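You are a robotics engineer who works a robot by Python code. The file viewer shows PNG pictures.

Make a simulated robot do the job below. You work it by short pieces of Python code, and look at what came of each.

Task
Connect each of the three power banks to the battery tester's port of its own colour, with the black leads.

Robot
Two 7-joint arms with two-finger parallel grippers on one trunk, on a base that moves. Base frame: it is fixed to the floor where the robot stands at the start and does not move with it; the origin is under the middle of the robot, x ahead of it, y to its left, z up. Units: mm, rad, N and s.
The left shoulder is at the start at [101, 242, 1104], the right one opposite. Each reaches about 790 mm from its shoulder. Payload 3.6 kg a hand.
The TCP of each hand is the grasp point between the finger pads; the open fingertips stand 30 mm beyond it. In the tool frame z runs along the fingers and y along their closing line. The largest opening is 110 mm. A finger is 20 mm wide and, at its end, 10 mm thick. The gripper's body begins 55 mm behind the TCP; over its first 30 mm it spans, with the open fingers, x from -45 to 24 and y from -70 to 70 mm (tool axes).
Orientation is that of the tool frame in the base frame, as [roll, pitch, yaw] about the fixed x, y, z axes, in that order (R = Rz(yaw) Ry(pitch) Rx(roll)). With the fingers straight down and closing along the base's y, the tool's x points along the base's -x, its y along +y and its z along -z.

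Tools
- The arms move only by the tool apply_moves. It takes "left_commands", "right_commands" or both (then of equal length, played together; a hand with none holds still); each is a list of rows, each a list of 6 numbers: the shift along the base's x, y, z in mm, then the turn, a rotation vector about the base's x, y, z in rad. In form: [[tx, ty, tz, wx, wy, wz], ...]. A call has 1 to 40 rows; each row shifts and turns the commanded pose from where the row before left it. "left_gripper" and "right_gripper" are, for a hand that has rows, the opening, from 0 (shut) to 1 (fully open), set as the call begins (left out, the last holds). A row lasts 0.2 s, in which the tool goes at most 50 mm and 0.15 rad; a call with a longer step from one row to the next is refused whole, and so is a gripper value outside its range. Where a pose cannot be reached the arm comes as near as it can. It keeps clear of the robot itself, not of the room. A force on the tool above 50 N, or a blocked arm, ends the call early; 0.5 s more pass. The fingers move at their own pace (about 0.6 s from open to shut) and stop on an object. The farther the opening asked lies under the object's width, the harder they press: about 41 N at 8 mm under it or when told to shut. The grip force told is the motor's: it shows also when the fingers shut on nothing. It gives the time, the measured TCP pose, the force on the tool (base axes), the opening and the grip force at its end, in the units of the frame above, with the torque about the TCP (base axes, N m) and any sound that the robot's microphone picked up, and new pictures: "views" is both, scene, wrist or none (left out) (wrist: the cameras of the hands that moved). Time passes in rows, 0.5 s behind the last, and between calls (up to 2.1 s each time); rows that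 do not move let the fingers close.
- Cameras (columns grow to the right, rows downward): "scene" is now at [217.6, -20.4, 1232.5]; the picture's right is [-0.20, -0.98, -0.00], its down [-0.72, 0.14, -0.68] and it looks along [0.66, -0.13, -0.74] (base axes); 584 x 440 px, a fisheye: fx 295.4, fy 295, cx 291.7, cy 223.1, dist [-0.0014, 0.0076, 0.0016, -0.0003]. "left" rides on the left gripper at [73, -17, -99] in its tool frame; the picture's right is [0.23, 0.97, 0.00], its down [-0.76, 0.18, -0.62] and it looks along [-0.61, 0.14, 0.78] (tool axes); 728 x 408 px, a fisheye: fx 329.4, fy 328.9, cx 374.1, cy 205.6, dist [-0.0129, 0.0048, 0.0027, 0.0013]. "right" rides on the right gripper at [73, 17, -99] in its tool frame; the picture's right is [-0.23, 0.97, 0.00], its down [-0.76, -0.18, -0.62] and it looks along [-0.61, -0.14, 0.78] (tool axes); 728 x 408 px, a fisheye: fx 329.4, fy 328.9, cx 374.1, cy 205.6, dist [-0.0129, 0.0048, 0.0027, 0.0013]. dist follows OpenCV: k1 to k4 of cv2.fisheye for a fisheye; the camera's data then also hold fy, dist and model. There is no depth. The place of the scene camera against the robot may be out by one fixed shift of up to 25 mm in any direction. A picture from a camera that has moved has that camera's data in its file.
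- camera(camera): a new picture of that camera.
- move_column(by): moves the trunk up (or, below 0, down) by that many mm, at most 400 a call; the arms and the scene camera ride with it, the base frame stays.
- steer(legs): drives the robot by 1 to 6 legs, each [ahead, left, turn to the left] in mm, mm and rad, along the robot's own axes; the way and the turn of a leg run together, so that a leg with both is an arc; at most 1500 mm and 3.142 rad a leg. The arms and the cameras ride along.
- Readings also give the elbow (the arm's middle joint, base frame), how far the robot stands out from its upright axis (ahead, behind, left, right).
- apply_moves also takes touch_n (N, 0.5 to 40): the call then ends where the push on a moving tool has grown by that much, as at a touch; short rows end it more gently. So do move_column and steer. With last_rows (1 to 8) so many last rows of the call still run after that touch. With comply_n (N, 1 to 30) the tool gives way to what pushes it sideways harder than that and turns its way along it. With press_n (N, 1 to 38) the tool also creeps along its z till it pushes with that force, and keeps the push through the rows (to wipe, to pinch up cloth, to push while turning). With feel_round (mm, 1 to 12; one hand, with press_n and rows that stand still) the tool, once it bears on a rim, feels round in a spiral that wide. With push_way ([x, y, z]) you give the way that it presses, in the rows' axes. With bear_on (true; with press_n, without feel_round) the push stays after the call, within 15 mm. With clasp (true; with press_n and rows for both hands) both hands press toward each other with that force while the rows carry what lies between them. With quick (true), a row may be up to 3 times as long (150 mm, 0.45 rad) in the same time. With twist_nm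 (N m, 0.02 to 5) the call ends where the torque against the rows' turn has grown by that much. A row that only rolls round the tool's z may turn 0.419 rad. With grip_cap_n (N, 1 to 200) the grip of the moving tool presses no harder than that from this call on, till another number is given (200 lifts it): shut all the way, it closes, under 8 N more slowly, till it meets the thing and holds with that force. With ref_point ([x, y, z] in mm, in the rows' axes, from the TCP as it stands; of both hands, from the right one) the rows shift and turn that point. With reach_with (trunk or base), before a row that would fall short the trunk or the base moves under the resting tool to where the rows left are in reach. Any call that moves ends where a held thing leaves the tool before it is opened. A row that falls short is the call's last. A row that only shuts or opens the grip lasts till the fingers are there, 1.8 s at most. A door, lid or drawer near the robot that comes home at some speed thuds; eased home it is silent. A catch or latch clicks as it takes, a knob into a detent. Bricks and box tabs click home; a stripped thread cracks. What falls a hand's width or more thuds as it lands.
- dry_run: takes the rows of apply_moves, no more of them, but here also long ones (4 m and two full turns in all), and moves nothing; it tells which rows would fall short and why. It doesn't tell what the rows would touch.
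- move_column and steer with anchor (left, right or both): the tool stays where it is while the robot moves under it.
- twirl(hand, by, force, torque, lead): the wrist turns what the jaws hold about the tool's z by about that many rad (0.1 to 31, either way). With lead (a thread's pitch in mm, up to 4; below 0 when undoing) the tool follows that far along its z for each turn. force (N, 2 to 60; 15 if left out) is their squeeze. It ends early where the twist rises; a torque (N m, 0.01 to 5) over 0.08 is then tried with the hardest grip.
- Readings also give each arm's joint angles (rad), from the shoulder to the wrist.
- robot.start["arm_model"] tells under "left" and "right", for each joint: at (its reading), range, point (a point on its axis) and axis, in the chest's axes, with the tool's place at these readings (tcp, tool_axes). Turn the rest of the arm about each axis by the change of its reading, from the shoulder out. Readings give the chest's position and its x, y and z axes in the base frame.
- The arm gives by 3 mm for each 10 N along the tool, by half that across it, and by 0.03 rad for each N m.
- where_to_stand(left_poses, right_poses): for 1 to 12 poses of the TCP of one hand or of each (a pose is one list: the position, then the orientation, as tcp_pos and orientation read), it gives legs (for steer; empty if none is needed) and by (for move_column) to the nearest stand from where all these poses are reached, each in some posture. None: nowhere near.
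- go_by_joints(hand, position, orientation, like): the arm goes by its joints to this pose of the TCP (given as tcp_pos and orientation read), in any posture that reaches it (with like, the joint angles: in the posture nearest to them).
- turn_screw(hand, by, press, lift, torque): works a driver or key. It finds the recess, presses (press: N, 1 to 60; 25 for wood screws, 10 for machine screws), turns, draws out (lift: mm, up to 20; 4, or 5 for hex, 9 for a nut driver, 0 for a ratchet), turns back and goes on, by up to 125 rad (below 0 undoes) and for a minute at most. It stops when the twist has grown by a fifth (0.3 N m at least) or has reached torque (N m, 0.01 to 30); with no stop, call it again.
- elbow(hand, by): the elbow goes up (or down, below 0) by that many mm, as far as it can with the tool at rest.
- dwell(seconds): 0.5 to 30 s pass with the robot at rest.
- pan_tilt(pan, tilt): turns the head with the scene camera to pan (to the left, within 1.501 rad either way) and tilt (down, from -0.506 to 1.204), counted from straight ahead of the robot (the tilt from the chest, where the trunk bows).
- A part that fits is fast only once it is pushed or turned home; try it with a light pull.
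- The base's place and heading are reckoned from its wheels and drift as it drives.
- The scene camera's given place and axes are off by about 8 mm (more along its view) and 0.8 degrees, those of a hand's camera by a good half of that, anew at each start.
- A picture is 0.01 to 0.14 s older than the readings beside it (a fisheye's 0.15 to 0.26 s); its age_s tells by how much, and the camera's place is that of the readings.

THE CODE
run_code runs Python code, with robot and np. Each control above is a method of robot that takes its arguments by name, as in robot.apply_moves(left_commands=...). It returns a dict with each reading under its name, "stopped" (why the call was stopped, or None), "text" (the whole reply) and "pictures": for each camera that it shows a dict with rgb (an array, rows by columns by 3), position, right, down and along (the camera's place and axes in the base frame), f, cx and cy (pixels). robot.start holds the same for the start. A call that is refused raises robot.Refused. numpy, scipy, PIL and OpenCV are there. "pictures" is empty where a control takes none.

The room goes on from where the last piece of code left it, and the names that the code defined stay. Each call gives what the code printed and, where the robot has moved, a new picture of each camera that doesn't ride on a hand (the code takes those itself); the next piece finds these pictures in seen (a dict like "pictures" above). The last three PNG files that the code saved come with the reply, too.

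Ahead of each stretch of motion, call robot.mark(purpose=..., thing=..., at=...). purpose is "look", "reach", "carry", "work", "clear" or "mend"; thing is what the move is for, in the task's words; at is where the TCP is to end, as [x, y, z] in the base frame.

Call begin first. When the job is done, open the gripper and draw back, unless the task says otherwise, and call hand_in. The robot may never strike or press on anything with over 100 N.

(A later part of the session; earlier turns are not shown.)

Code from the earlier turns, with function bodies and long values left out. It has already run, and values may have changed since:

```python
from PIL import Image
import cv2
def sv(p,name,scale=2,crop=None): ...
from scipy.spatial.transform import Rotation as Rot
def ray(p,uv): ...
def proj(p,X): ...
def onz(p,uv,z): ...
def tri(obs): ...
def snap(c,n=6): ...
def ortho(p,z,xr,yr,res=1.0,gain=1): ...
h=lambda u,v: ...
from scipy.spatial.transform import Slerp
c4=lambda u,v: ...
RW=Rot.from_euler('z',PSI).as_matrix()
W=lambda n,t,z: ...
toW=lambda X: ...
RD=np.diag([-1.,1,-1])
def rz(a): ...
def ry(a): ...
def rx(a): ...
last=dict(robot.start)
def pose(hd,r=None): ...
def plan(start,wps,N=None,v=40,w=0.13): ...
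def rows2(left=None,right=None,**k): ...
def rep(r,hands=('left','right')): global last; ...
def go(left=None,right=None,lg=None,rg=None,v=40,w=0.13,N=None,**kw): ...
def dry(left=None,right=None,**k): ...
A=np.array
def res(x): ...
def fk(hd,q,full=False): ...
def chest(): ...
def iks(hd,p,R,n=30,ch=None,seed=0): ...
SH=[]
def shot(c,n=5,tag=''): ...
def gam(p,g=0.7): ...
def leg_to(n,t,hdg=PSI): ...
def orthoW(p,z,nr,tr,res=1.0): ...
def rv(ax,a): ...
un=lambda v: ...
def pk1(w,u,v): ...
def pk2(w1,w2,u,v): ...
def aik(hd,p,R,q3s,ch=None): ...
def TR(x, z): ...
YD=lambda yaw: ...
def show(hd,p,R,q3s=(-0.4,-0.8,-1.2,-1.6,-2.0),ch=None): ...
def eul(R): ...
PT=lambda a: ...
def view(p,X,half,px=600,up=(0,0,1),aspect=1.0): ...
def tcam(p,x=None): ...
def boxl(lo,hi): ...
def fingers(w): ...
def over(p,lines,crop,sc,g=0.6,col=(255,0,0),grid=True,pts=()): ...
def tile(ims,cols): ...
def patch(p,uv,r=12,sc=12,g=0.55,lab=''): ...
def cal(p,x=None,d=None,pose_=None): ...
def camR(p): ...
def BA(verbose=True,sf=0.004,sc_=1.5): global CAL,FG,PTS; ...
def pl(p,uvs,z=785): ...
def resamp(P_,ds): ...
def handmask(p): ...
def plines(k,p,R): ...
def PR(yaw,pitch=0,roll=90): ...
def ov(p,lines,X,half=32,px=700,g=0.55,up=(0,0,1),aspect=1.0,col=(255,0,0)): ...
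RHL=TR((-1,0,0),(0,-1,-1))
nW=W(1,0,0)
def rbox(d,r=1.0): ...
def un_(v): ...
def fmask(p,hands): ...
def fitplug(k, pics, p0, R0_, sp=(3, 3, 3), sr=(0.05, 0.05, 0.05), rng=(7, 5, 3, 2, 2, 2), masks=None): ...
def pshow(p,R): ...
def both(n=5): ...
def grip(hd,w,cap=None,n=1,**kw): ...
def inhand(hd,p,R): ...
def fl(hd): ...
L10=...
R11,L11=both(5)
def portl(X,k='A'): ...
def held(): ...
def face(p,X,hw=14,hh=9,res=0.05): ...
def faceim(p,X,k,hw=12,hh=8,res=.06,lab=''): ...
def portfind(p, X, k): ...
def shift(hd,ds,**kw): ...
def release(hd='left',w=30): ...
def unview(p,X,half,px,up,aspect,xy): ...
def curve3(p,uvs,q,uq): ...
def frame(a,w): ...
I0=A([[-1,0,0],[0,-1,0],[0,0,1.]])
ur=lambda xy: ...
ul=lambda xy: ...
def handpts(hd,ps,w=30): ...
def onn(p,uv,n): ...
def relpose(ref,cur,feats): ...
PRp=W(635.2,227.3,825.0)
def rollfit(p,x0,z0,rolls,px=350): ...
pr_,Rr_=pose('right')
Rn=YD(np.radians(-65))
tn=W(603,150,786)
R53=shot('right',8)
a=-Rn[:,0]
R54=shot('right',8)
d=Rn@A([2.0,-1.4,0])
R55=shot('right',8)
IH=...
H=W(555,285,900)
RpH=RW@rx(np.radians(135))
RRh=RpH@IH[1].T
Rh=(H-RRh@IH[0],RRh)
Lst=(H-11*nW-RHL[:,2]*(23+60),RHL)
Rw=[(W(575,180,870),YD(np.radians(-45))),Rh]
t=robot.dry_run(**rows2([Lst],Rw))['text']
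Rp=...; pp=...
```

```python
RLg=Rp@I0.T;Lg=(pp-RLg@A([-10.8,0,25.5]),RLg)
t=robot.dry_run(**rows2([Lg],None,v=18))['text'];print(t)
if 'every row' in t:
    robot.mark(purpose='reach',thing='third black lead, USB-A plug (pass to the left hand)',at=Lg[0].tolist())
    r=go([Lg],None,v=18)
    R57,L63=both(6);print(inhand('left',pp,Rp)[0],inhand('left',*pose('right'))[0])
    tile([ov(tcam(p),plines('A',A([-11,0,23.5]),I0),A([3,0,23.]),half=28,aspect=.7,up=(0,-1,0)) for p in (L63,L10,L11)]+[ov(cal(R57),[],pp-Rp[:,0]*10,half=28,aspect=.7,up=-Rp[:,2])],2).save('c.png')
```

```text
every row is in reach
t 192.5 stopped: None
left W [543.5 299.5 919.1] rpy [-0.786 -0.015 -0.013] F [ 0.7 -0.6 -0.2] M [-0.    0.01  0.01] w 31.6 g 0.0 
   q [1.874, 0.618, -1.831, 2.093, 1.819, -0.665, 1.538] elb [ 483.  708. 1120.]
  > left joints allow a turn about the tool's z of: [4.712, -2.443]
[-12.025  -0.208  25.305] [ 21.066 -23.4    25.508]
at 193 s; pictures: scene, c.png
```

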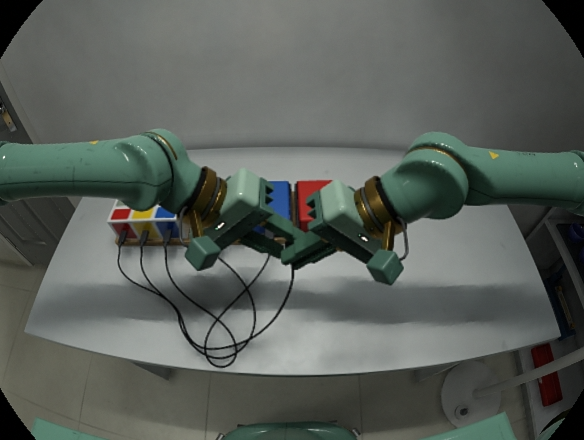

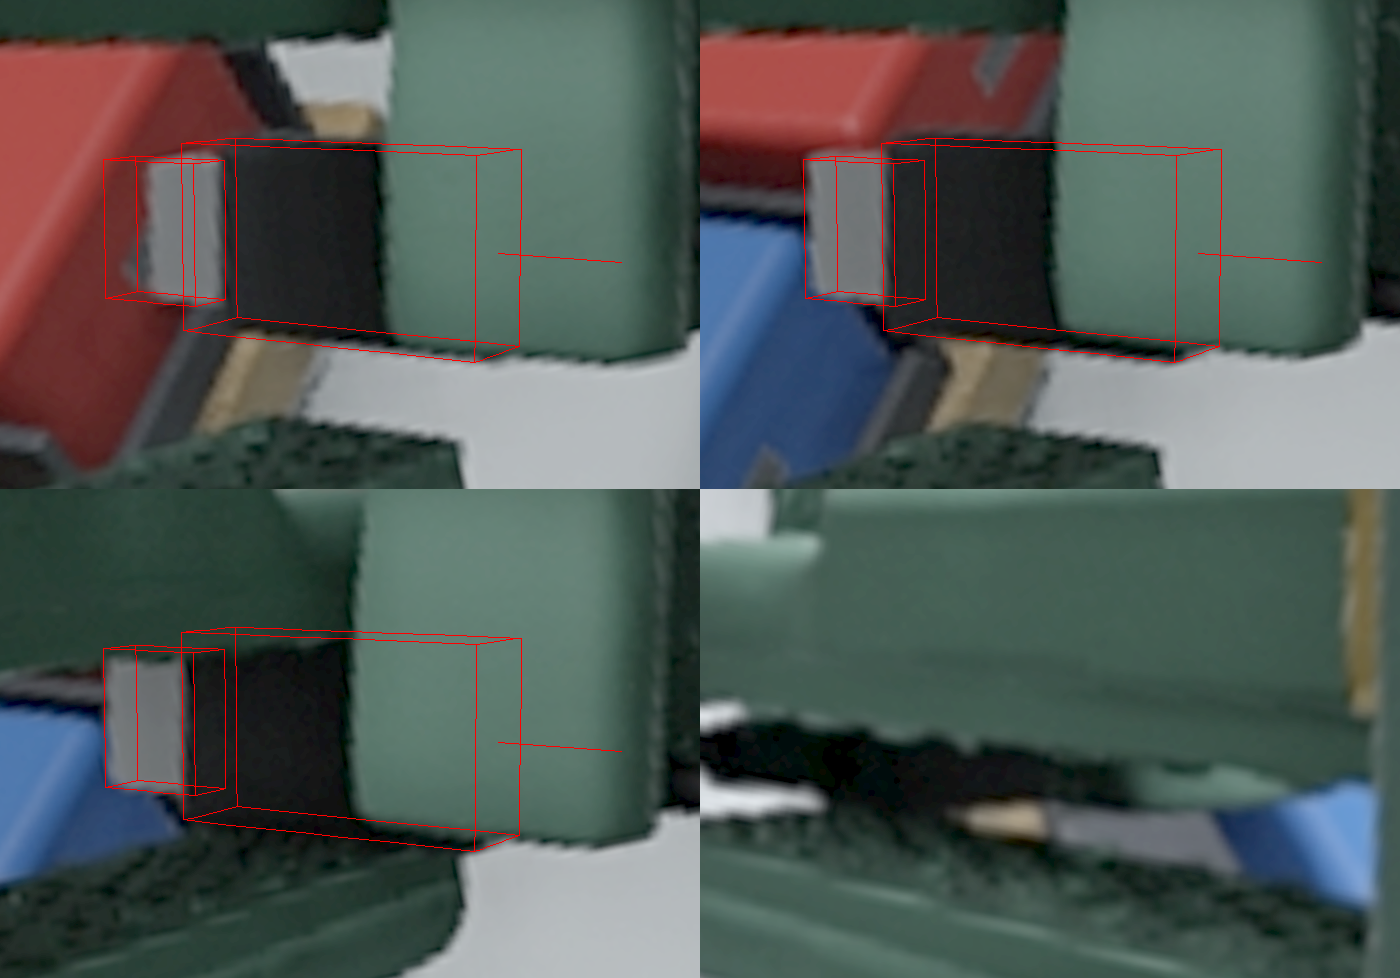

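```python
q0,q1=tcam(L11),tcam(L63)
g0=cv2.cvtColor(gam(L11),cv2.COLOR_RGB2GRAY);g1=cv2.cvtColor(gam(L63),cv2.COLOR_RGB2GRAY)
tile([over(q,[],(60,0,440,240),3,grid=True) for q in (q0,q1)],1).save('a.png')
over(cal(R57),fl('left'),(100,60,460,300),4).save('b.png')
```

```text
at 193 s; pictures: a.png, b.png
```

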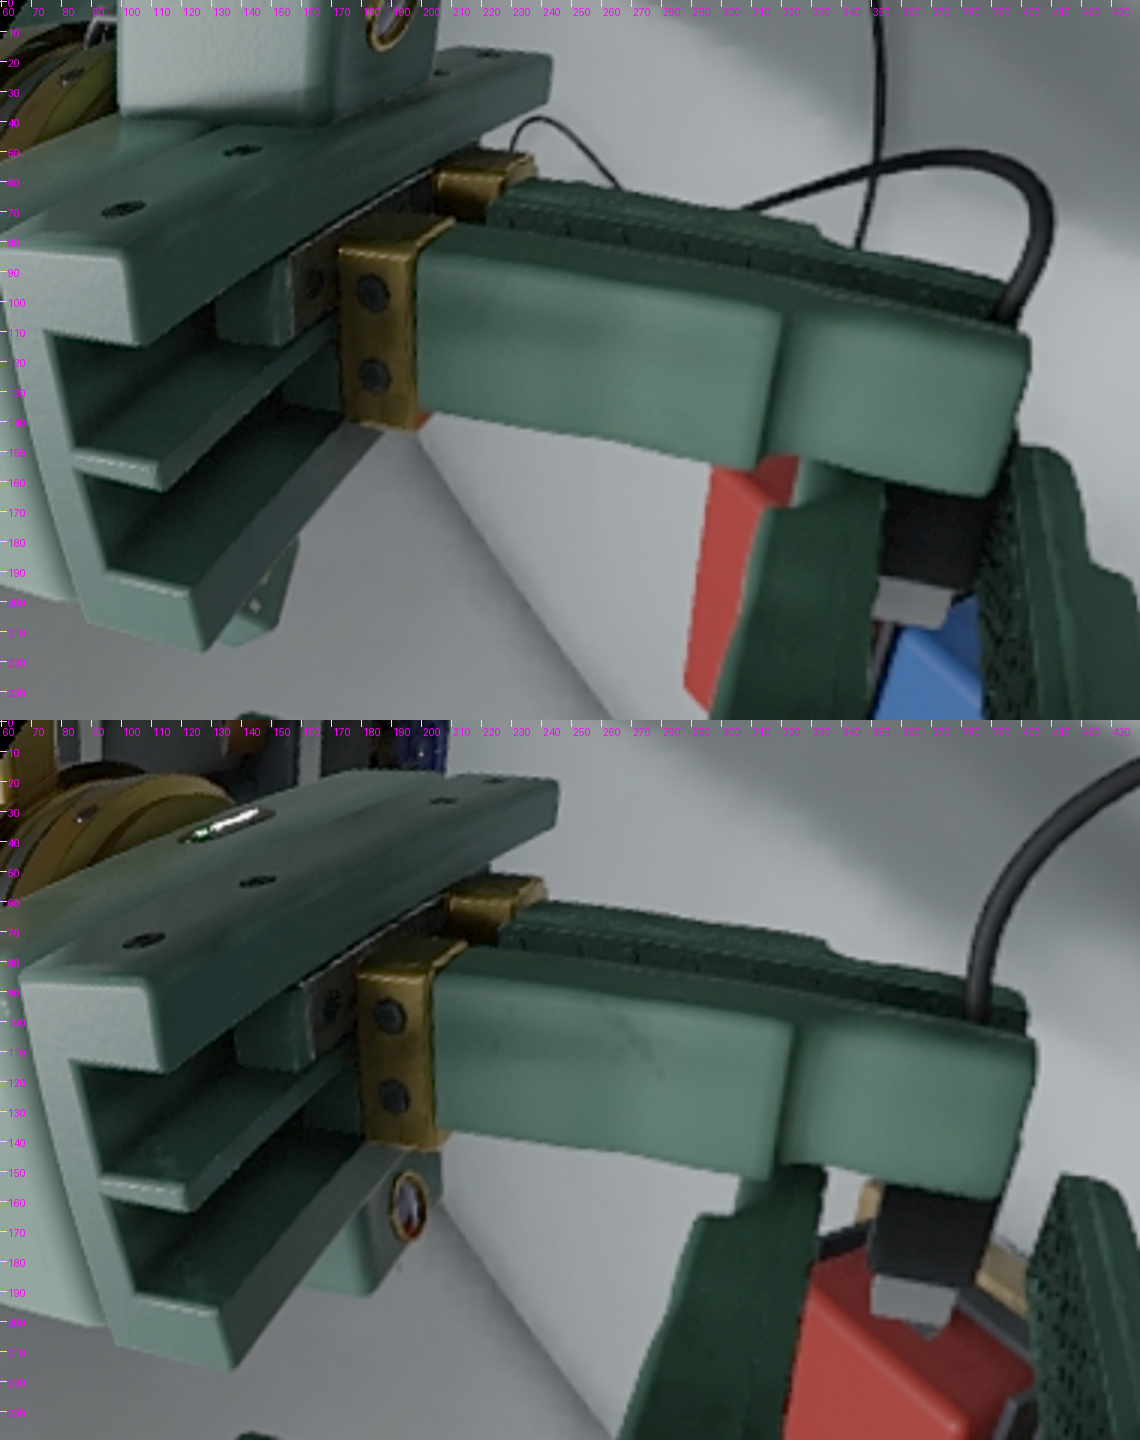

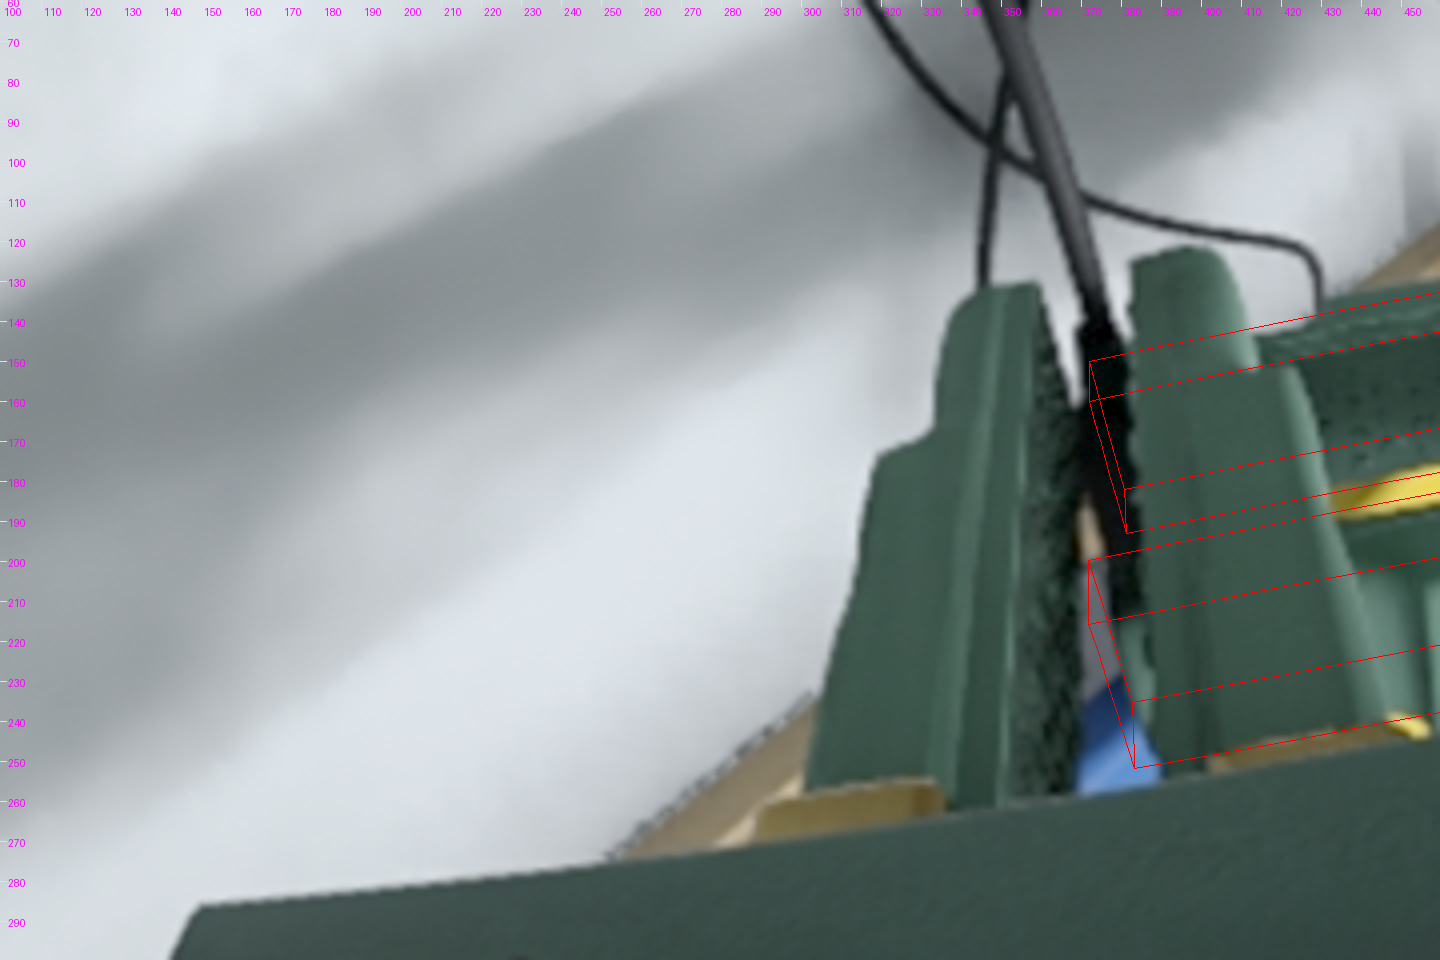

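```python
d=pose('left')[1]@A([1.0,-.3,3.6])
r=rep(robot.apply_moves(left_commands=[[*(d/2),0,0,0]]*2),['left'])
R58,L64=both(6);print(inhand('left',*pose('right'))[0])
tile([ov(tcam(p),plines('A',A([-11,0,23.5]),I0),A([3,0,23.]),half=28,aspect=.7,up=(0,-1,0)) for p in (L64,L11)],2).save('c.png')
over(cal(R58),fl('left'),(320,110,460,270),5).save('b.png')
```

```text
t 193.2 stopped: None
left W [543.  298.4 915.5] rpy [-0.786 -0.016 -0.013] F [-0.1 -0.4 -0.3] M [-0.03 -0.01  0.01] w 31.6 g 0.0 
   q [1.869, 0.613, -1.836, 2.093, 1.798, -0.658, 1.552] elb [ 485.  709. 1116.]
  > left joints allow a turn about the tool's z of: [4.712, -2.443]
[ 20.356 -25.014  22.441]
at 193 s; pictures: scene, c.png, b.png
```

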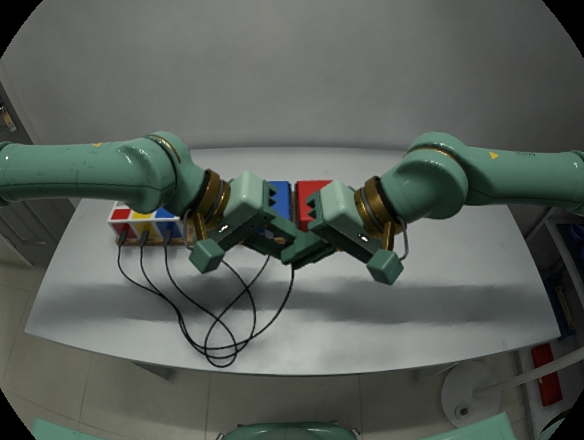

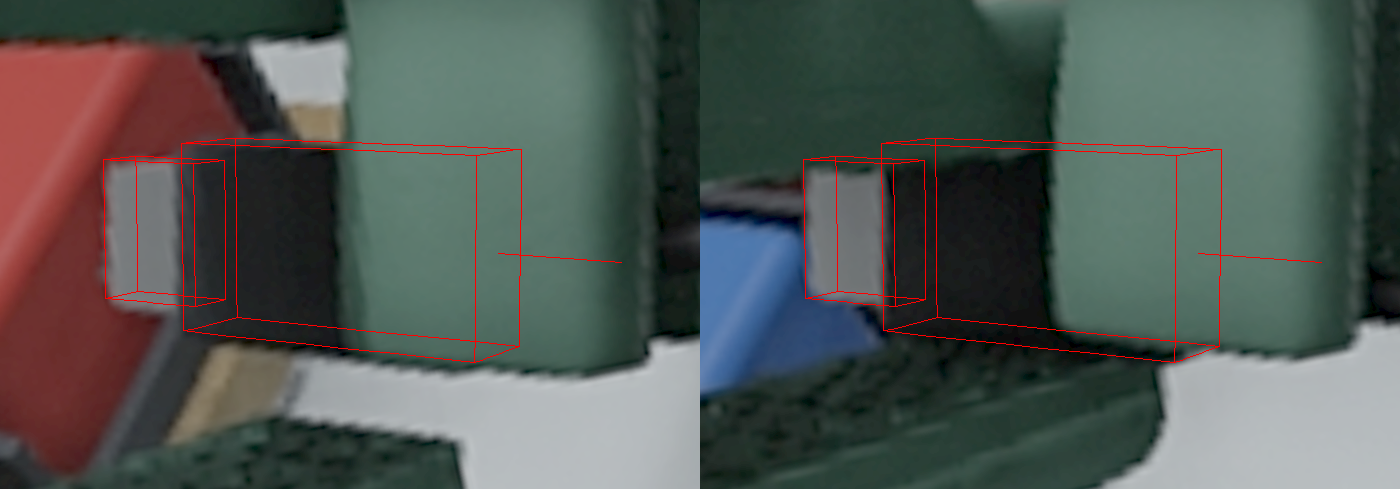

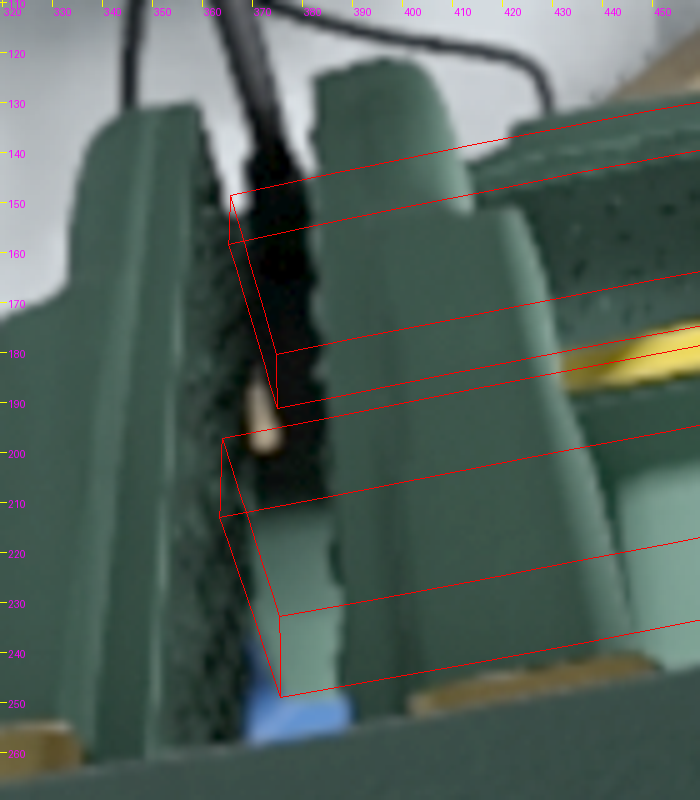

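```python
d=pose('left')[1]@A([-.3,0.2,0])
r=rep(robot.apply_moves(left_commands=[[*d,0,0,0]]+[[0]*6]*4,left_gripper=0))
if 14.5<last['left_width']<16.6:
    pr_,Rr_=pose('right');tg=pr_-Rr_[:,2]*55+Rr_[:,0]*2
    robot.mark(purpose='clear',thing='third black lead',at=tg.tolist())
    r=rep(robot.apply_moves(right_commands=[[*(Rr_[:,0]*.7),0,0,0],[0]*6]+plan(pose('right'),[(tg,Rr_)],v=25).tolist(),right_gripper=34/110))
R59,L65=both(6)
IL=(A([-11.0,0,23]),I0);pp,Rp=held()
tile([ov(cal(p),plines('A',pp,Rp)*k+fl('left')*(p is R59)*k,pp-Rp[:,0]*14,half=28,aspect=.7,up=-Rp[:,2] if p['cam']=='right' else Rp[:,1]) for k in (0,1) for p in (R59,L65)],2).save('c.png')
Lp=(PRp-nW*23-YD(0)@IL[0],YD(0));Lm=(W(565,280,895),RW@rx(-.45)@RD)
Rw=[(W(535,150,945),RW@rx(.9)@RD),(W(590,95,895),RW@rx(1.0)@RD)]
a_=rows2([Lm,Lp],Rw,v=30);print(robot.dry_run(**a_)['text'])
print(np.c_[toW(pose('left')[0]+np.cumsum(A(a_['left_commands'])[:,:3],0)),toW(pose('right')[0]+np.cumsum(A(a_['right_commands'])[:,:3],0))].round())
```

```text
t 194.6 stopped: None
left W [543.2 298.4 915.7] rpy [-0.783 -0.015 -0.013] F [-1.6  1.1 -0.2] M [ 0.02 -0.03 -0.01] w 15.7 g 40.8 
   q [1.871, 0.611, -1.834, 2.093, 1.801, -0.661, 1.55] elb [ 485.  709. 1116.]
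right W [522.4 265.  917.3] rpy [ 0.787 -0.003 -0.007] F [ 0.2 -0.9  1. ] M [ 0.    0.   -0.02] w 8.0 g 27.5 
   q [1.799, 0.841, -1.763, 2.243, -1.716, 0.752, -2.011] elb [ 448. -145. 1098.]
  > left joints allow a turn about the tool's z of: [4.712, -2.443]
t 196.5 stopped: None
left W [543.5 298.5 915.9] rpy [-0.785 -0.015 -0.012] F [ 0.2 -0.2  0.3] M [0.03 0.02 0.02] w 15.7 g 41.3 
   q [1.868, 0.611, -1.834, 2.089, 1.801, -0.658, 1.546] elb [ 485.  709. 1116.]
right W [518.8 229.6 955.2] rpy [ 0.787 -0.001  0.003] F [-0.6 -0.1  0.7] M [-0.01 -0.02 -0.04] w 33.8 g 0.1 
   q [1.881, 0.979, -1.724, 2.283, -1.531, 0.846, -2.201] elb [ 416. -174. 1121.]
  > right joints allow a turn about the tool's z of: [5.236, -0.698]
right hand would fall short: row 8, 9 (row 8: joint 7 at its end (1 is at the shoulder); short by 15.0 mm and 0.017 rad; another posture of the arm reaches the last pose; with reach_with the robot looks for a place from which the rows are in reach)
[[545. 298. 915. 519. 224. 955.]
 [549. 295. 912. 520. 208. 954.]
 [556. 290. 905. 524. 184. 952.]
 [564. 281. 896. 532. 158. 947.]
 [574. 269. 885. 543. 135. 939.]
 [584. 254. 871. 559. 116. 925.]
 [593. 240. 859. 575. 103. 909.]
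 [599. 231. 851. 586.  97. 899.]
 [601. 227. 848. 590.  95. 895.]]
at 197 s; pictures: scene, c.png
```

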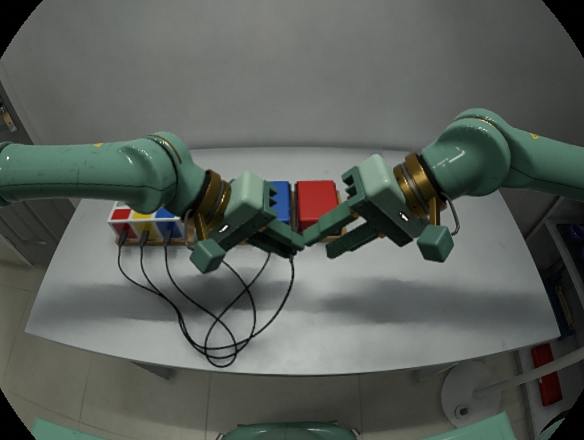

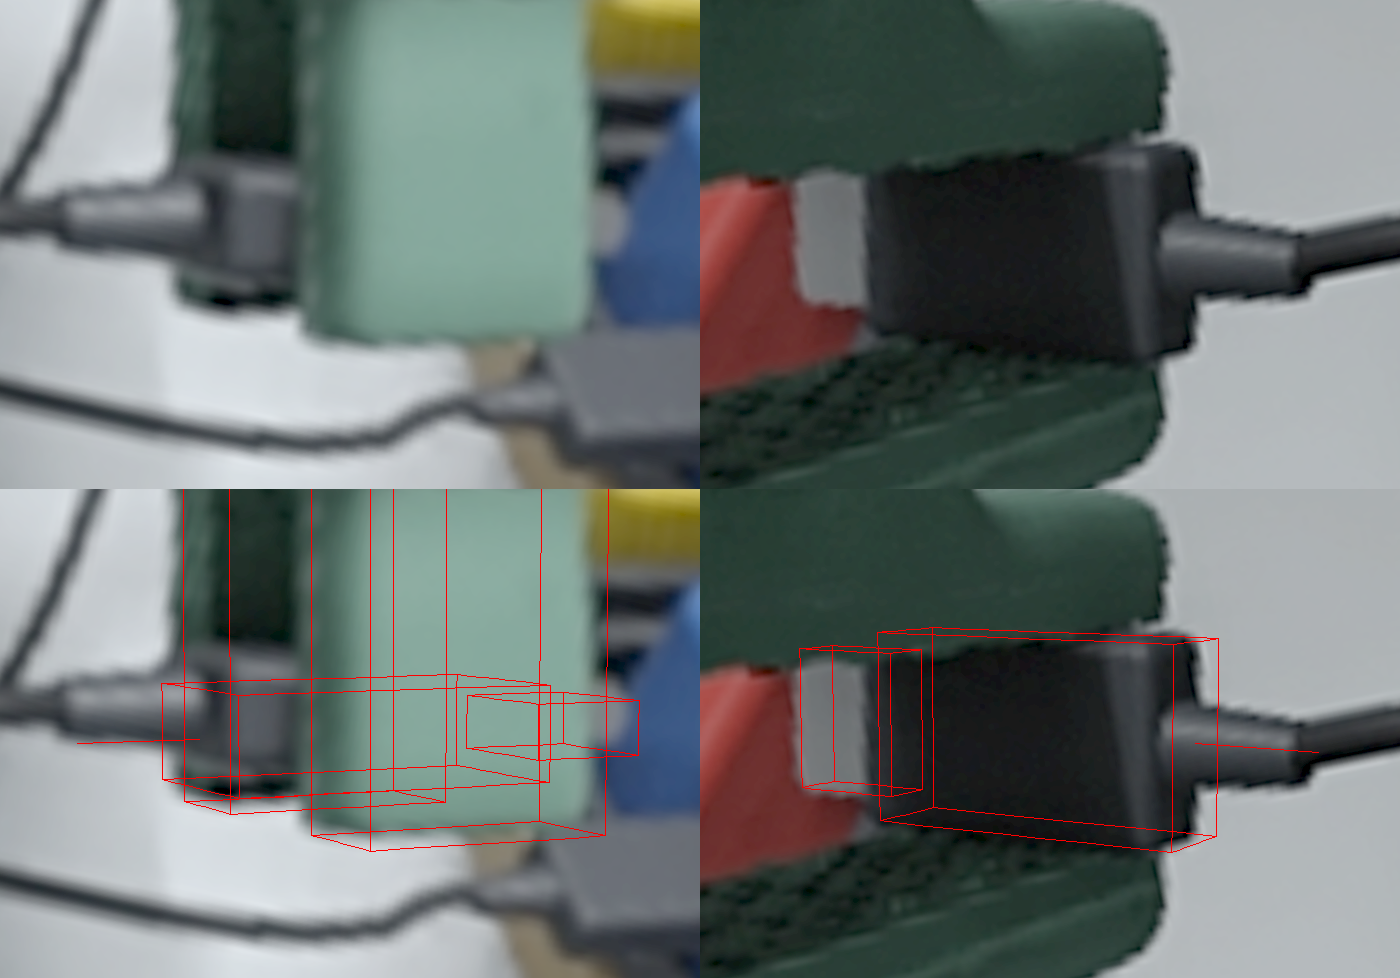

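```python
IL=(A([-11.3,0,21.7]),I0)
print(toW(pose('left')[0]),toW(pose('right')[0]))
```

```text
[543.466 298.533 915.9  ] [518.805 229.614 955.2  ]
at 197 s; pictures: none, as the robot has not moved
```

```python
Lp=(PRp-nW*23-YD(0)@IL[0],YD(0)); Lm=(W(565,280,895),RW@rx(-.45)@RD)
print(toW(Lp[0]))
pr,Rr=pose('right'); print(Rot.from_matrix(RW.T@Rr@RD.T).as_euler('xyz'), last['right_joint angles'])
for Rt in [(W(540,60,975),YD(np.radians(-45))),(W(520,80,985),Rr)]:
    dry([Lm,Lp],[Rt])
s=shot('scene',3); Image.fromarray(s['rgb'].astype(np.uint8)).resize((1168,880)).save('/tmp/s.png')
```

```text
[600.9 227.3 846.7]
[ 0.787 -0.001  0.003] [1.881, 0.979, -1.724, 2.283, -1.531, 0.846, -2.201]
12 rows: every row is in reach
9 rows: every row is in reach
at 197 s; pictures: scene, s.png
```

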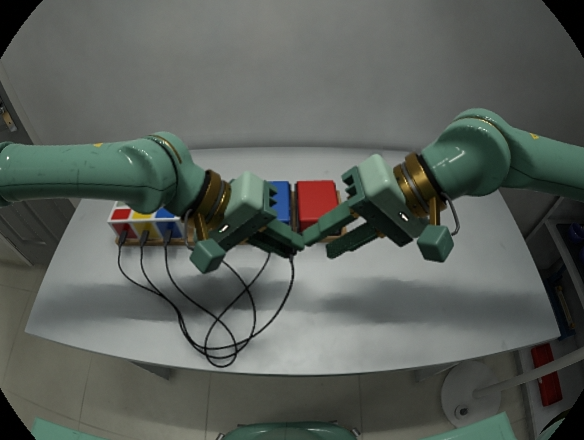

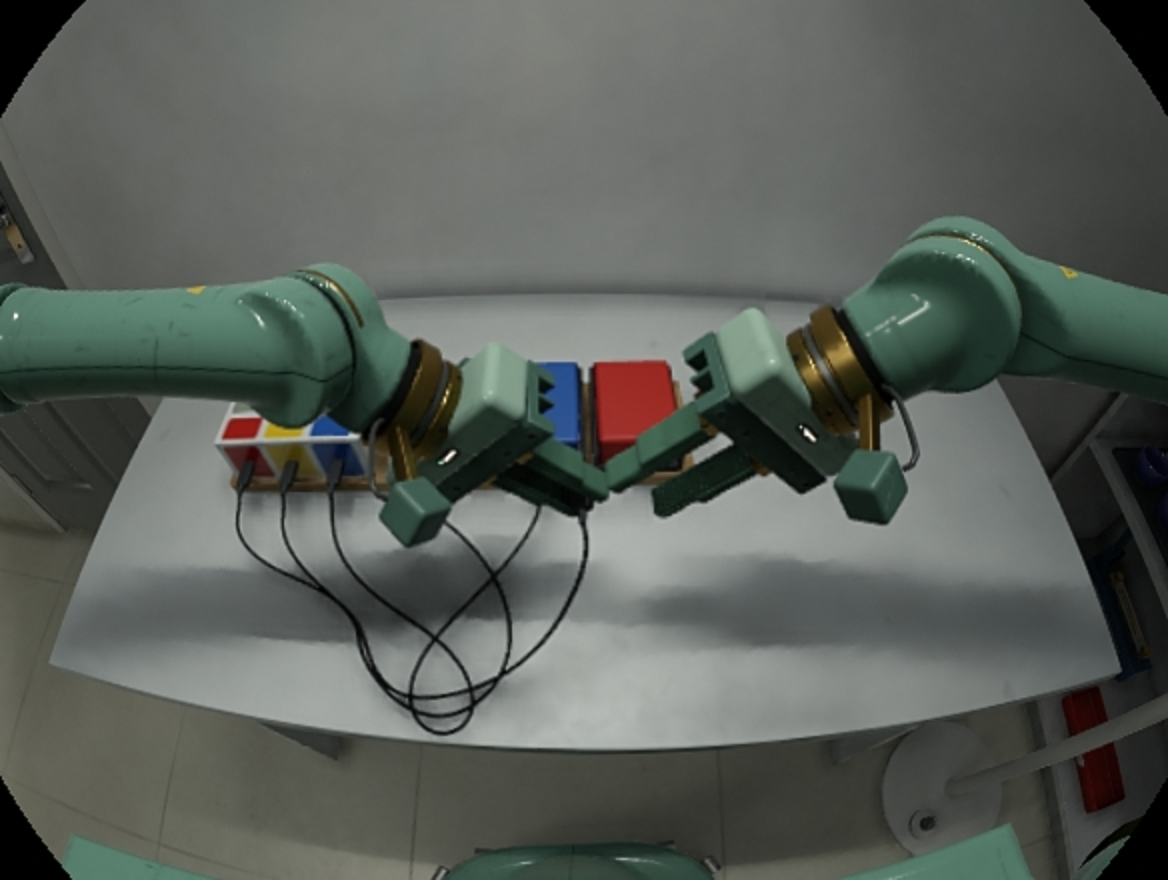

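```python
robot.mark(purpose='carry',thing="black lead's plug to the red power bank's port",at=Lp[0].tolist())
r=go([Lm,Lp],[(W(540,55,975),YD(np.radians(-45)))],v=30,w=0.11)
L=shot('left',8)
print(toW(held()[0]))
im=ov(cal(L),plines('A',*held())+portl(PRp),PRp-nW*10,half=30,px=800); im.save('/tmp/a.png')
ov(cal(L),[],PRp-nW*10,half=30,px=800).save('/tmp/b.png')
```

```text
t 199.8 stopped: None
left W [599.8 226.7 846.1] rpy [0.001 0.002 0.001] F [ 0.1  0.7 -0.5] M [-0.   -0.05  0.  ] w 15.7 g 41.6 
   q [1.981, -0.15, -2.046, 1.328, 2.274, -1.347, 1.74] elb [ 516.  479. 1147.]
right W [541.   55.4 975.1] rpy [ 0.002 -0.006 -0.787] F [ 0.3 -0.2 -0.4] M [ 0.01  0.02 -0.01] w 33.8 g 0.1 
   q [2.332, 1.037, -1.984, 2.19, -1.878, 1.766, -1.81] elb [ 380. -187. 1188.]
  > left joints allow a turn about the tool's z of: [5.061, -1.571]
  > right joints allow a turn about the tool's z of: [4.887, -1.222]
[611.015 226.741 824.377]
at 200 s; pictures: scene, a.png, b.png
```

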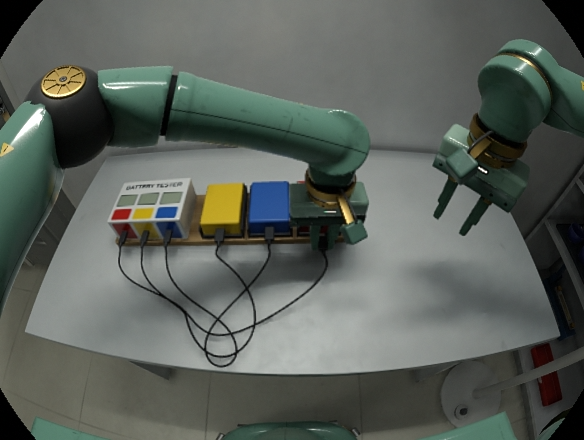

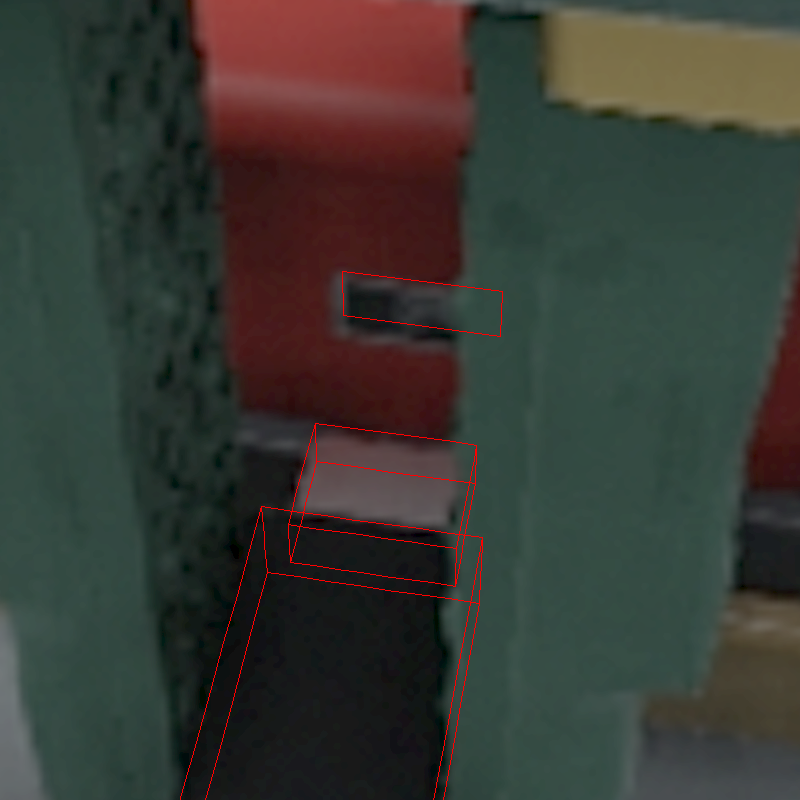

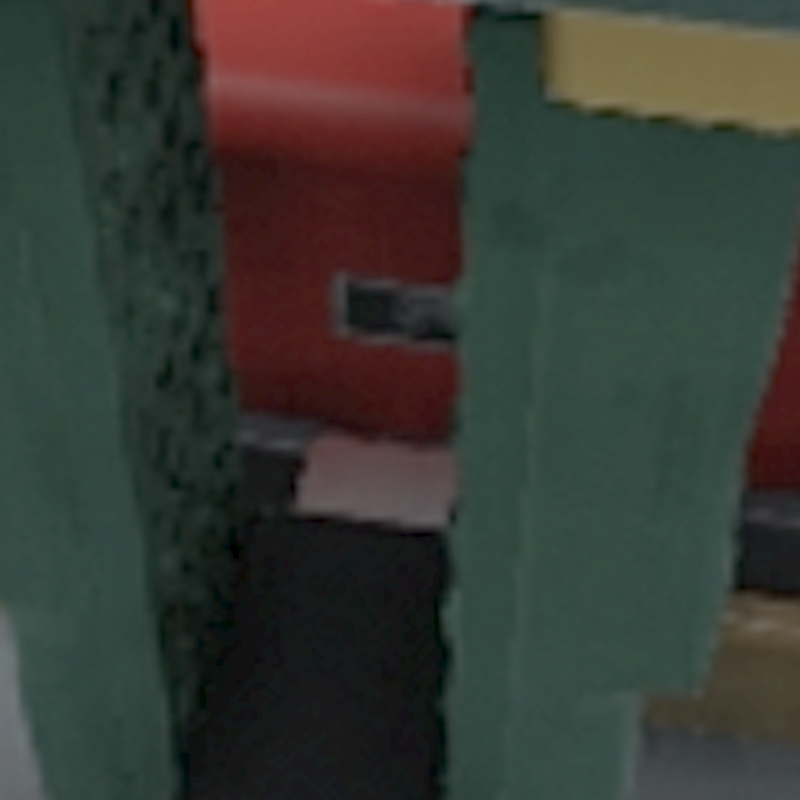

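```python
Rr_=shot('right',10)
a=ov(cal(Rr_),plines('A',*held())+portl(PRp),PRp-nW*18,half=40,px=700)
b=ov(cal(Rr_),[],PRp-nW*18,half=40,px=700)
c=Image.new('RGB',(1400,700));c.paste(a,(0,0));c.paste(b,(700,0));c.save('/tmp/a.png')
print(toW(cal(Rr_)['position']),toW(cal(L)['position']))
S=shot('scene',10)
```

```text
[ 503.231  113.077 1071.439] [526.066 209.642 942.174]
at 200 s; pictures: a.png
```

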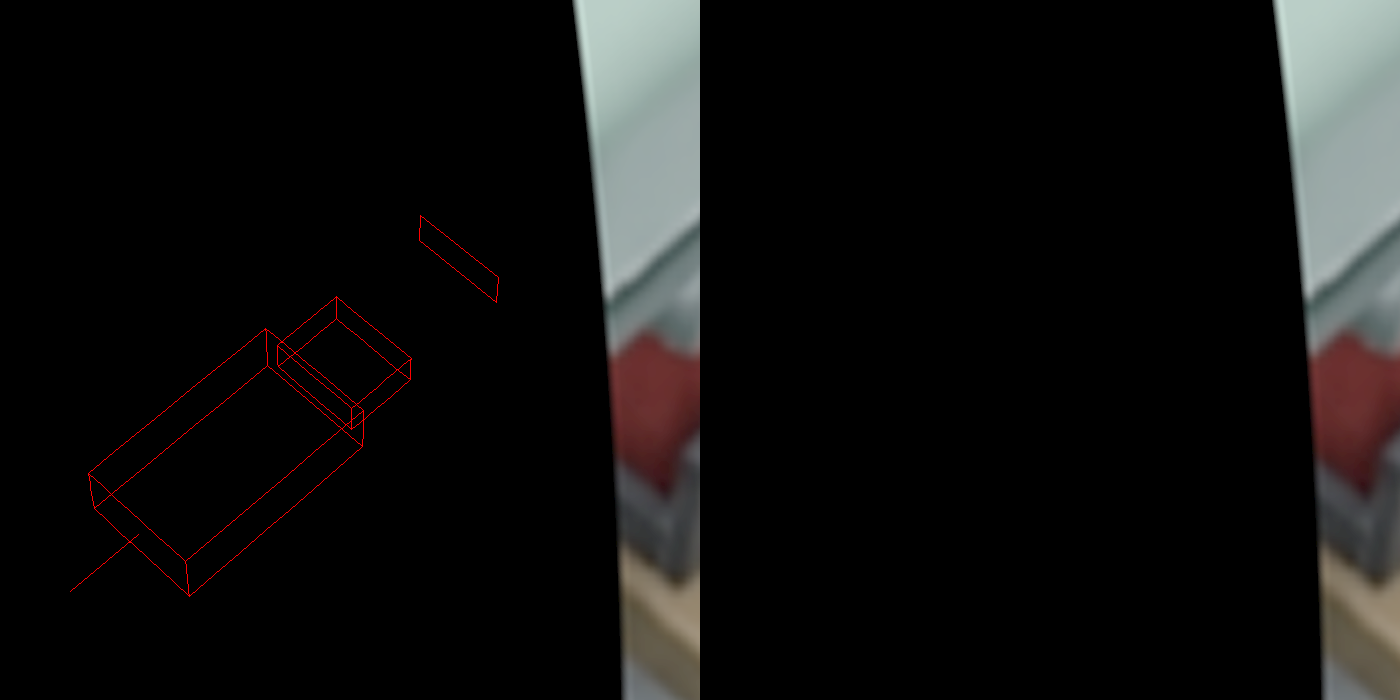

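```python
for p in SH[-40:]:
    if p['cam']!='scene': print(p['id'],p['cam'],toW(p['pose'][0]).round(1),p['w'],[k for k in p if k not in('rgb','position','right','down','along','f','fy','cx','cy','dist','model','cam','tag','pose','w','id','Rc','age_s')])
```

```text
90 left [619.7 556.  854.5] 11.6 []
91 right [ 754.  -202.9  823.9] 24.0 []
92 right [ 754.4 -200.7  810.8] 24.0 []
93 right [ 753.5 -199.2  811.2] 6.7 []
94 right [508.3 352.5 924.3] 6.7 ['hands']
95 left [533.  428.  964.9] 27.6 ['hands']
96 right [508.5 352.7 924.1] 6.7 ['hands']
97 left [534.4 388.7 923.6] 27.6 ['hands']
98 right [508.4 351.9 922.8] 6.7 ['hands']
99 left [534.2 386.6 923. ] 11.8 ['hands']
100 right [497.5 317.4 956.9] 23.7 ['hands']
101 left [534.  386.6 922.9] 11.8 ['hands']
102 right [579.7 126.8 958.5] 23.7 ['hands']
103 left [604.7 606.1 851.2] 11.8 ['hands']
104 left [618.3 607.6 852.9] 11.8 []
105 left [627.2 606.7 853.2] 11.8 []
106 left [627.2 606.7 853.2] 11.8 []
107 right [579.7 127.5 959.6] 23.7 []
109 left [626.9 606.7 853.1] 11.8 []
110 right [646.2 138.5 839.2] 23.7 ['hands']
111 left [539.6 618.6 973.5] 27.4 ['hands']
112 right [647.4 140.7 815.9] 23.7 []
113 right [647.4 140.7 815.9] 23.7 []
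114 right [644.5 140.1 814.4] 8.4 []
115 right [605.  149.5 815.4] 7.7 []
116 right [597.  165.7 811.4] 20.5 []
117 right [595.2 168.2 812.3] 8.0 []
118 right [522.3 265.2 917.2] 8.0 ['hands']
119 left [544.  343.6 959.6] 31.6 ['hands']
120 right [522.  265.2 917.3] 8.0 ['hands']
121 left [543.5 299.5 919.1] 31.6 ['hands']
122 right [522.2 265.1 917. ] 8.0 ['hands']
123 left [543.  298.4 915.5] 31.6 ['hands']
124 right [518.8 229.6 955.2] 33.8 ['hands']
125 left [543.5 298.5 915.9] 15.7 ['hands']
127 left [599.8 226.7 846.1] 15.7 []
128 right [541.   55.4 975.1] 33.8 []
at 200 s; pictures: none, as the robot has not moved
```

```python
pR,pL=SH[124],SH[125]
tp_,tR_=pL['pose']
fing=[]
for s_ in(1,-1):
    fing+=boxl((-10,s_*7.9,10),(10,s_*17.9,30))
ls=plines('A',*IL)
a=ov(cal(pR),[l@tR_.T+tp_ for l in ls+fing],tp_+tR_@IL[0],half=35,px=700,up=-tR_[:,2])
b=ov(cal(pR),[],tp_+tR_@IL[0],half=35,px=700,up=-tR_[:,2])
c=Image.new('RGB',(1400,1400));c.paste(a,(0,0));c.paste(b,(700,0))
c.paste(ov(tcam(pL),ls,IL[0]+A([8,0,0]),half=28,px=700,up=(0,0,-1)),(0,700))
c.paste(ov(tcam(L),ls,IL[0]+A([8,0,0]),half=28,px=700,up=(0,0,-1)),(700,700))
c.save('/tmp/a.png')
```

```text
at 200 s; pictures: a.png
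```

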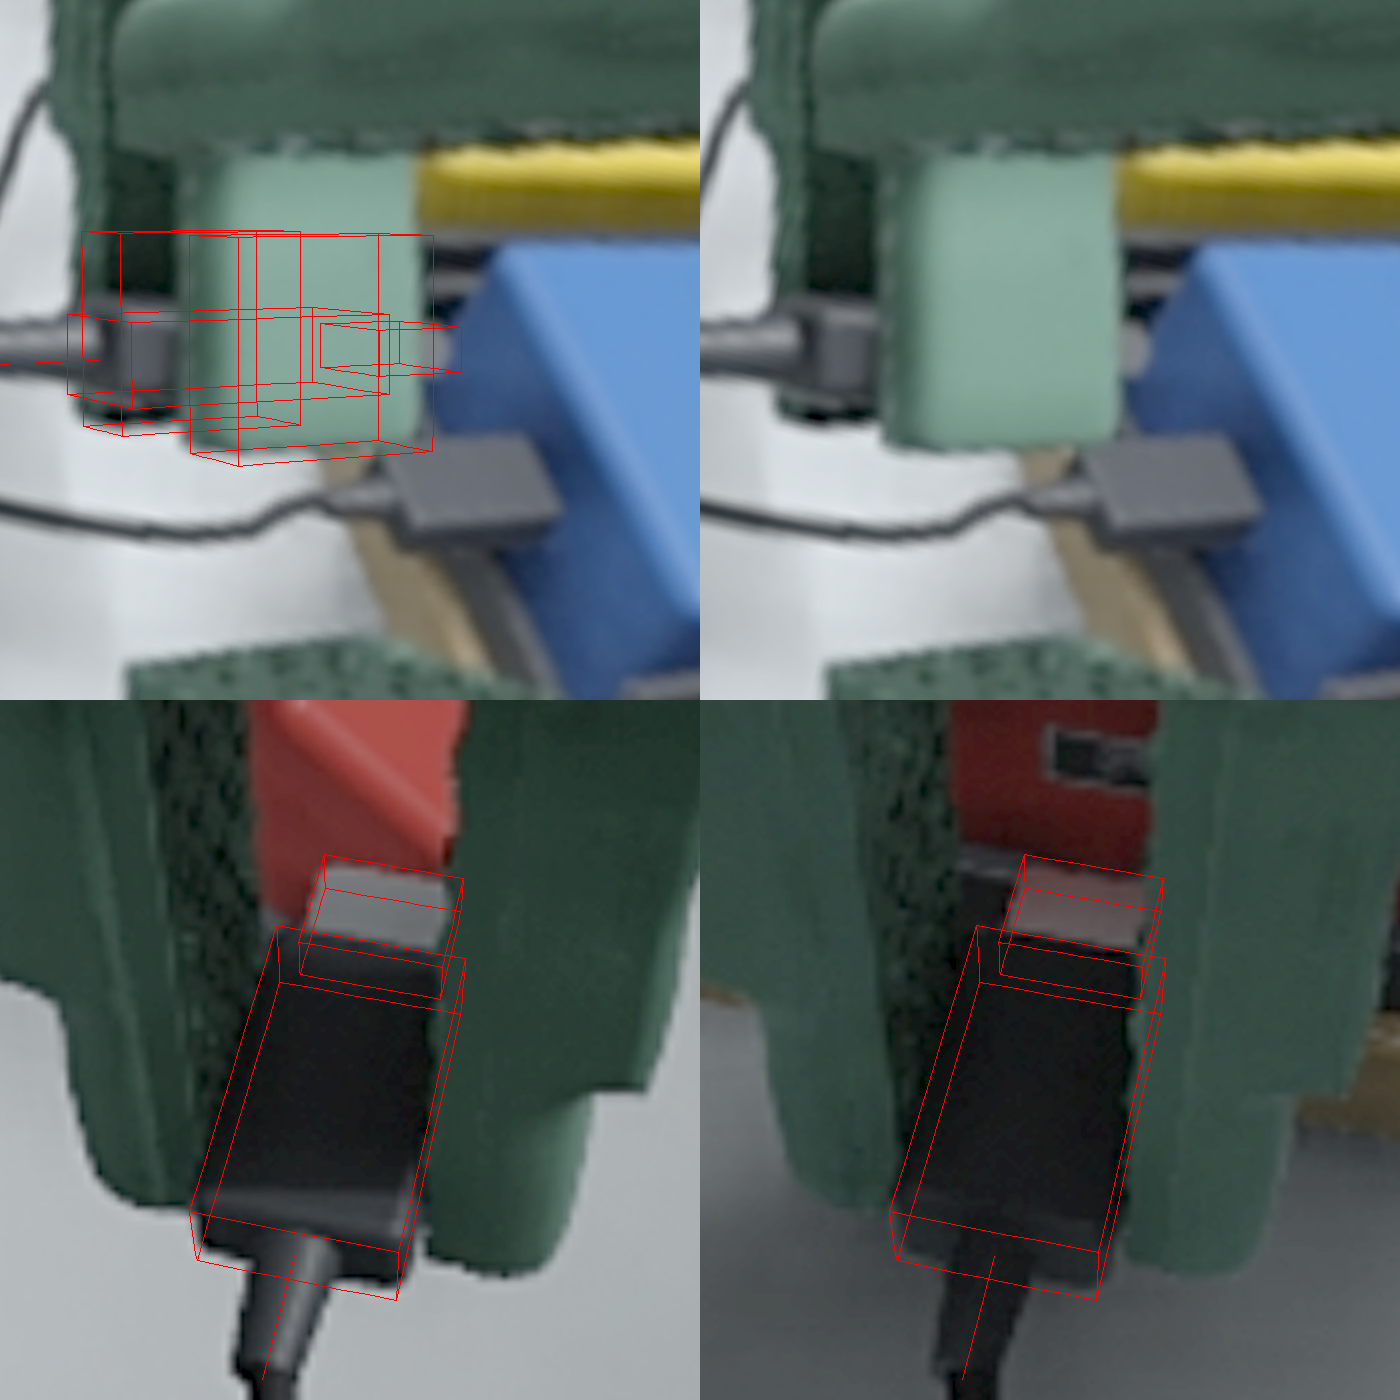

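```python
IL=(A([-11.3,0,22.2]),ry(0.025)@I0)
print('plug axis in W',toW(held()[1][:,0]))
robot.mark(purpose='work',thing="black lead's plug into the red power bank's port",at=W(624.5,227.2,847).tolist())
r=shift('left',[(4,0,.15,0,-.0125,0)]*2+[(3,0,0)]+[(1.5,0,0)]*2,touch_n=6)
L=shot('left',8); print(toW(held()[0]),toW(held()[1][:,0]))
a=ov(cal(L),plines('A',*held())+portl(PRp),PRp-nW*5,half=25,px=700)
b=ov(cal(L),[],PRp-nW*5,half=25,px=700)
c=Image.new('RGB',(1400,700));c.paste(a,(0,0));c.paste(b,(700,0));c.save('/tmp/a.png')
```

```text
plug axis in W [ 1.     0.001 -0.027]
t 201.1 stopped: None
left W [613.9 226.8 848.3] rpy [-0.004 -0.023  0.   ] F [ 0.8 -0.4  0.8] M [-0.01  0.01  0.02] w 15.7 g 41.1 
   q [1.97, -0.155, -2.046, 1.286, 2.26, -1.353, 1.717] elb [ 518.  478. 1146.]
  > left joints allow a turn about the tool's z of: [5.061, -1.745]
[625.717 226.755 826.366] [ 1.     0.    -0.002]
at 201 s; pictures: scene, a.png
```

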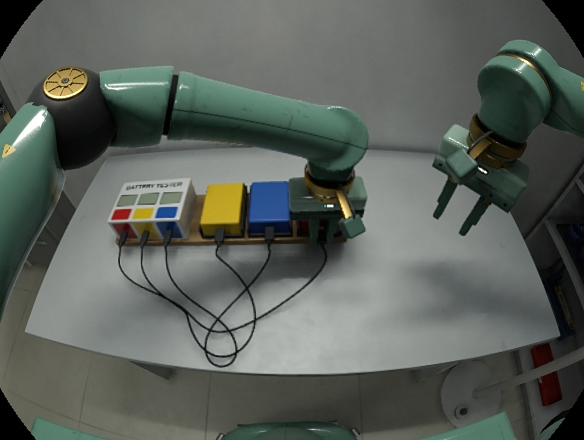

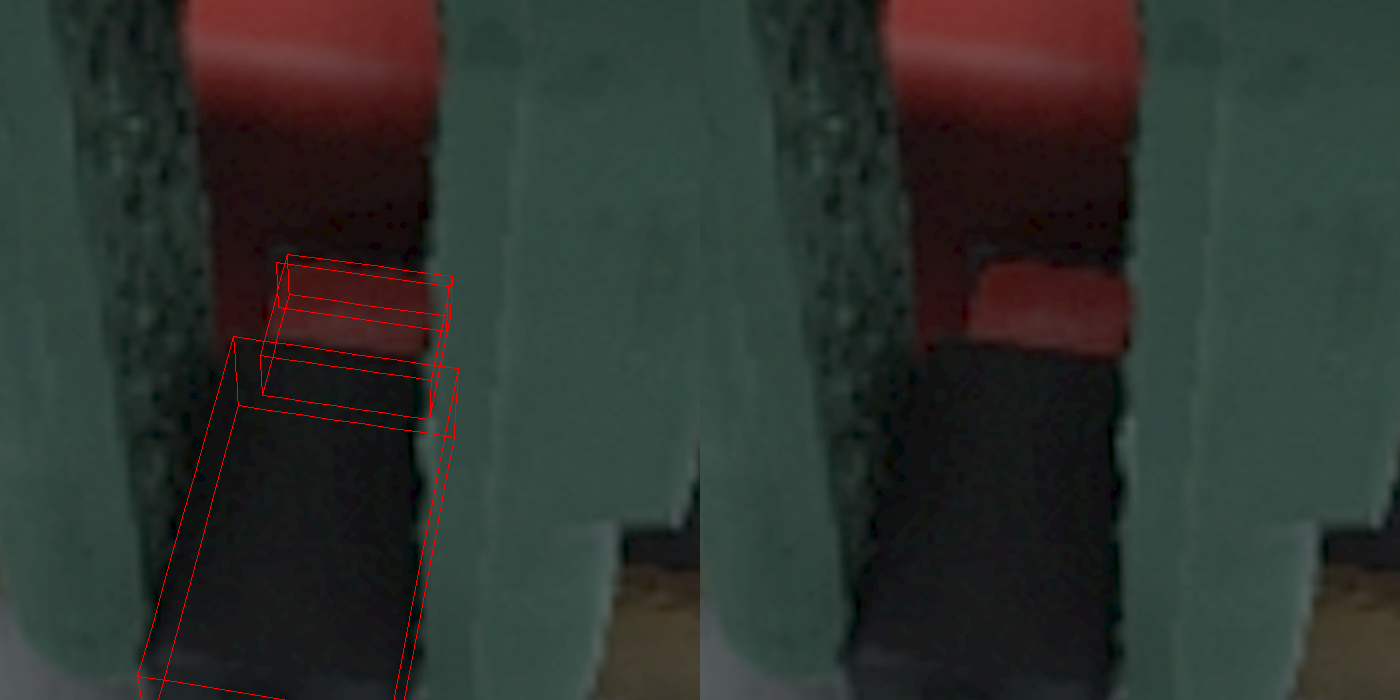

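```python
r=shift('left',[(2,0,0)]*7+[(1.5,0,0)]+[(0,0,0)]*2,touch_n=20)
L=shot('left',8); print(toW(held()[0]),toW(held()[1][:,0]))
a=ov(cal(L),plines('A',*held())+portl(PRp),PRp-nW*5,half=25,px=700,g=.45)
b=ov(cal(L),[],PRp-nW*5,half=25,px=700,g=.45)
c=Image.new('RGB',(1400,700));c.paste(a,(0,0));c.paste(b,(700,0));c.save('/tmp/a.png')
```

```text
t 203.3 stopped: None
left W [623.7 227.8 846. ] rpy [ 0.001 -0.01  -0.003] F [-11.8   0.7  -0.3] M [ 0.02  0.31 -0.02] w 15.7 g 40.5 
   q [1.946, -0.162, -2.035, 1.216, 2.285, -1.386, 1.669] elb [ 518.  477. 1137.]
  > left joints allow a turn about the tool's z of: [4.887, -1.745]
  > heard: snap
[635.258 227.8   823.914] [ 1.    -0.003 -0.015]
at 203 s; pictures: scene, a.png
```

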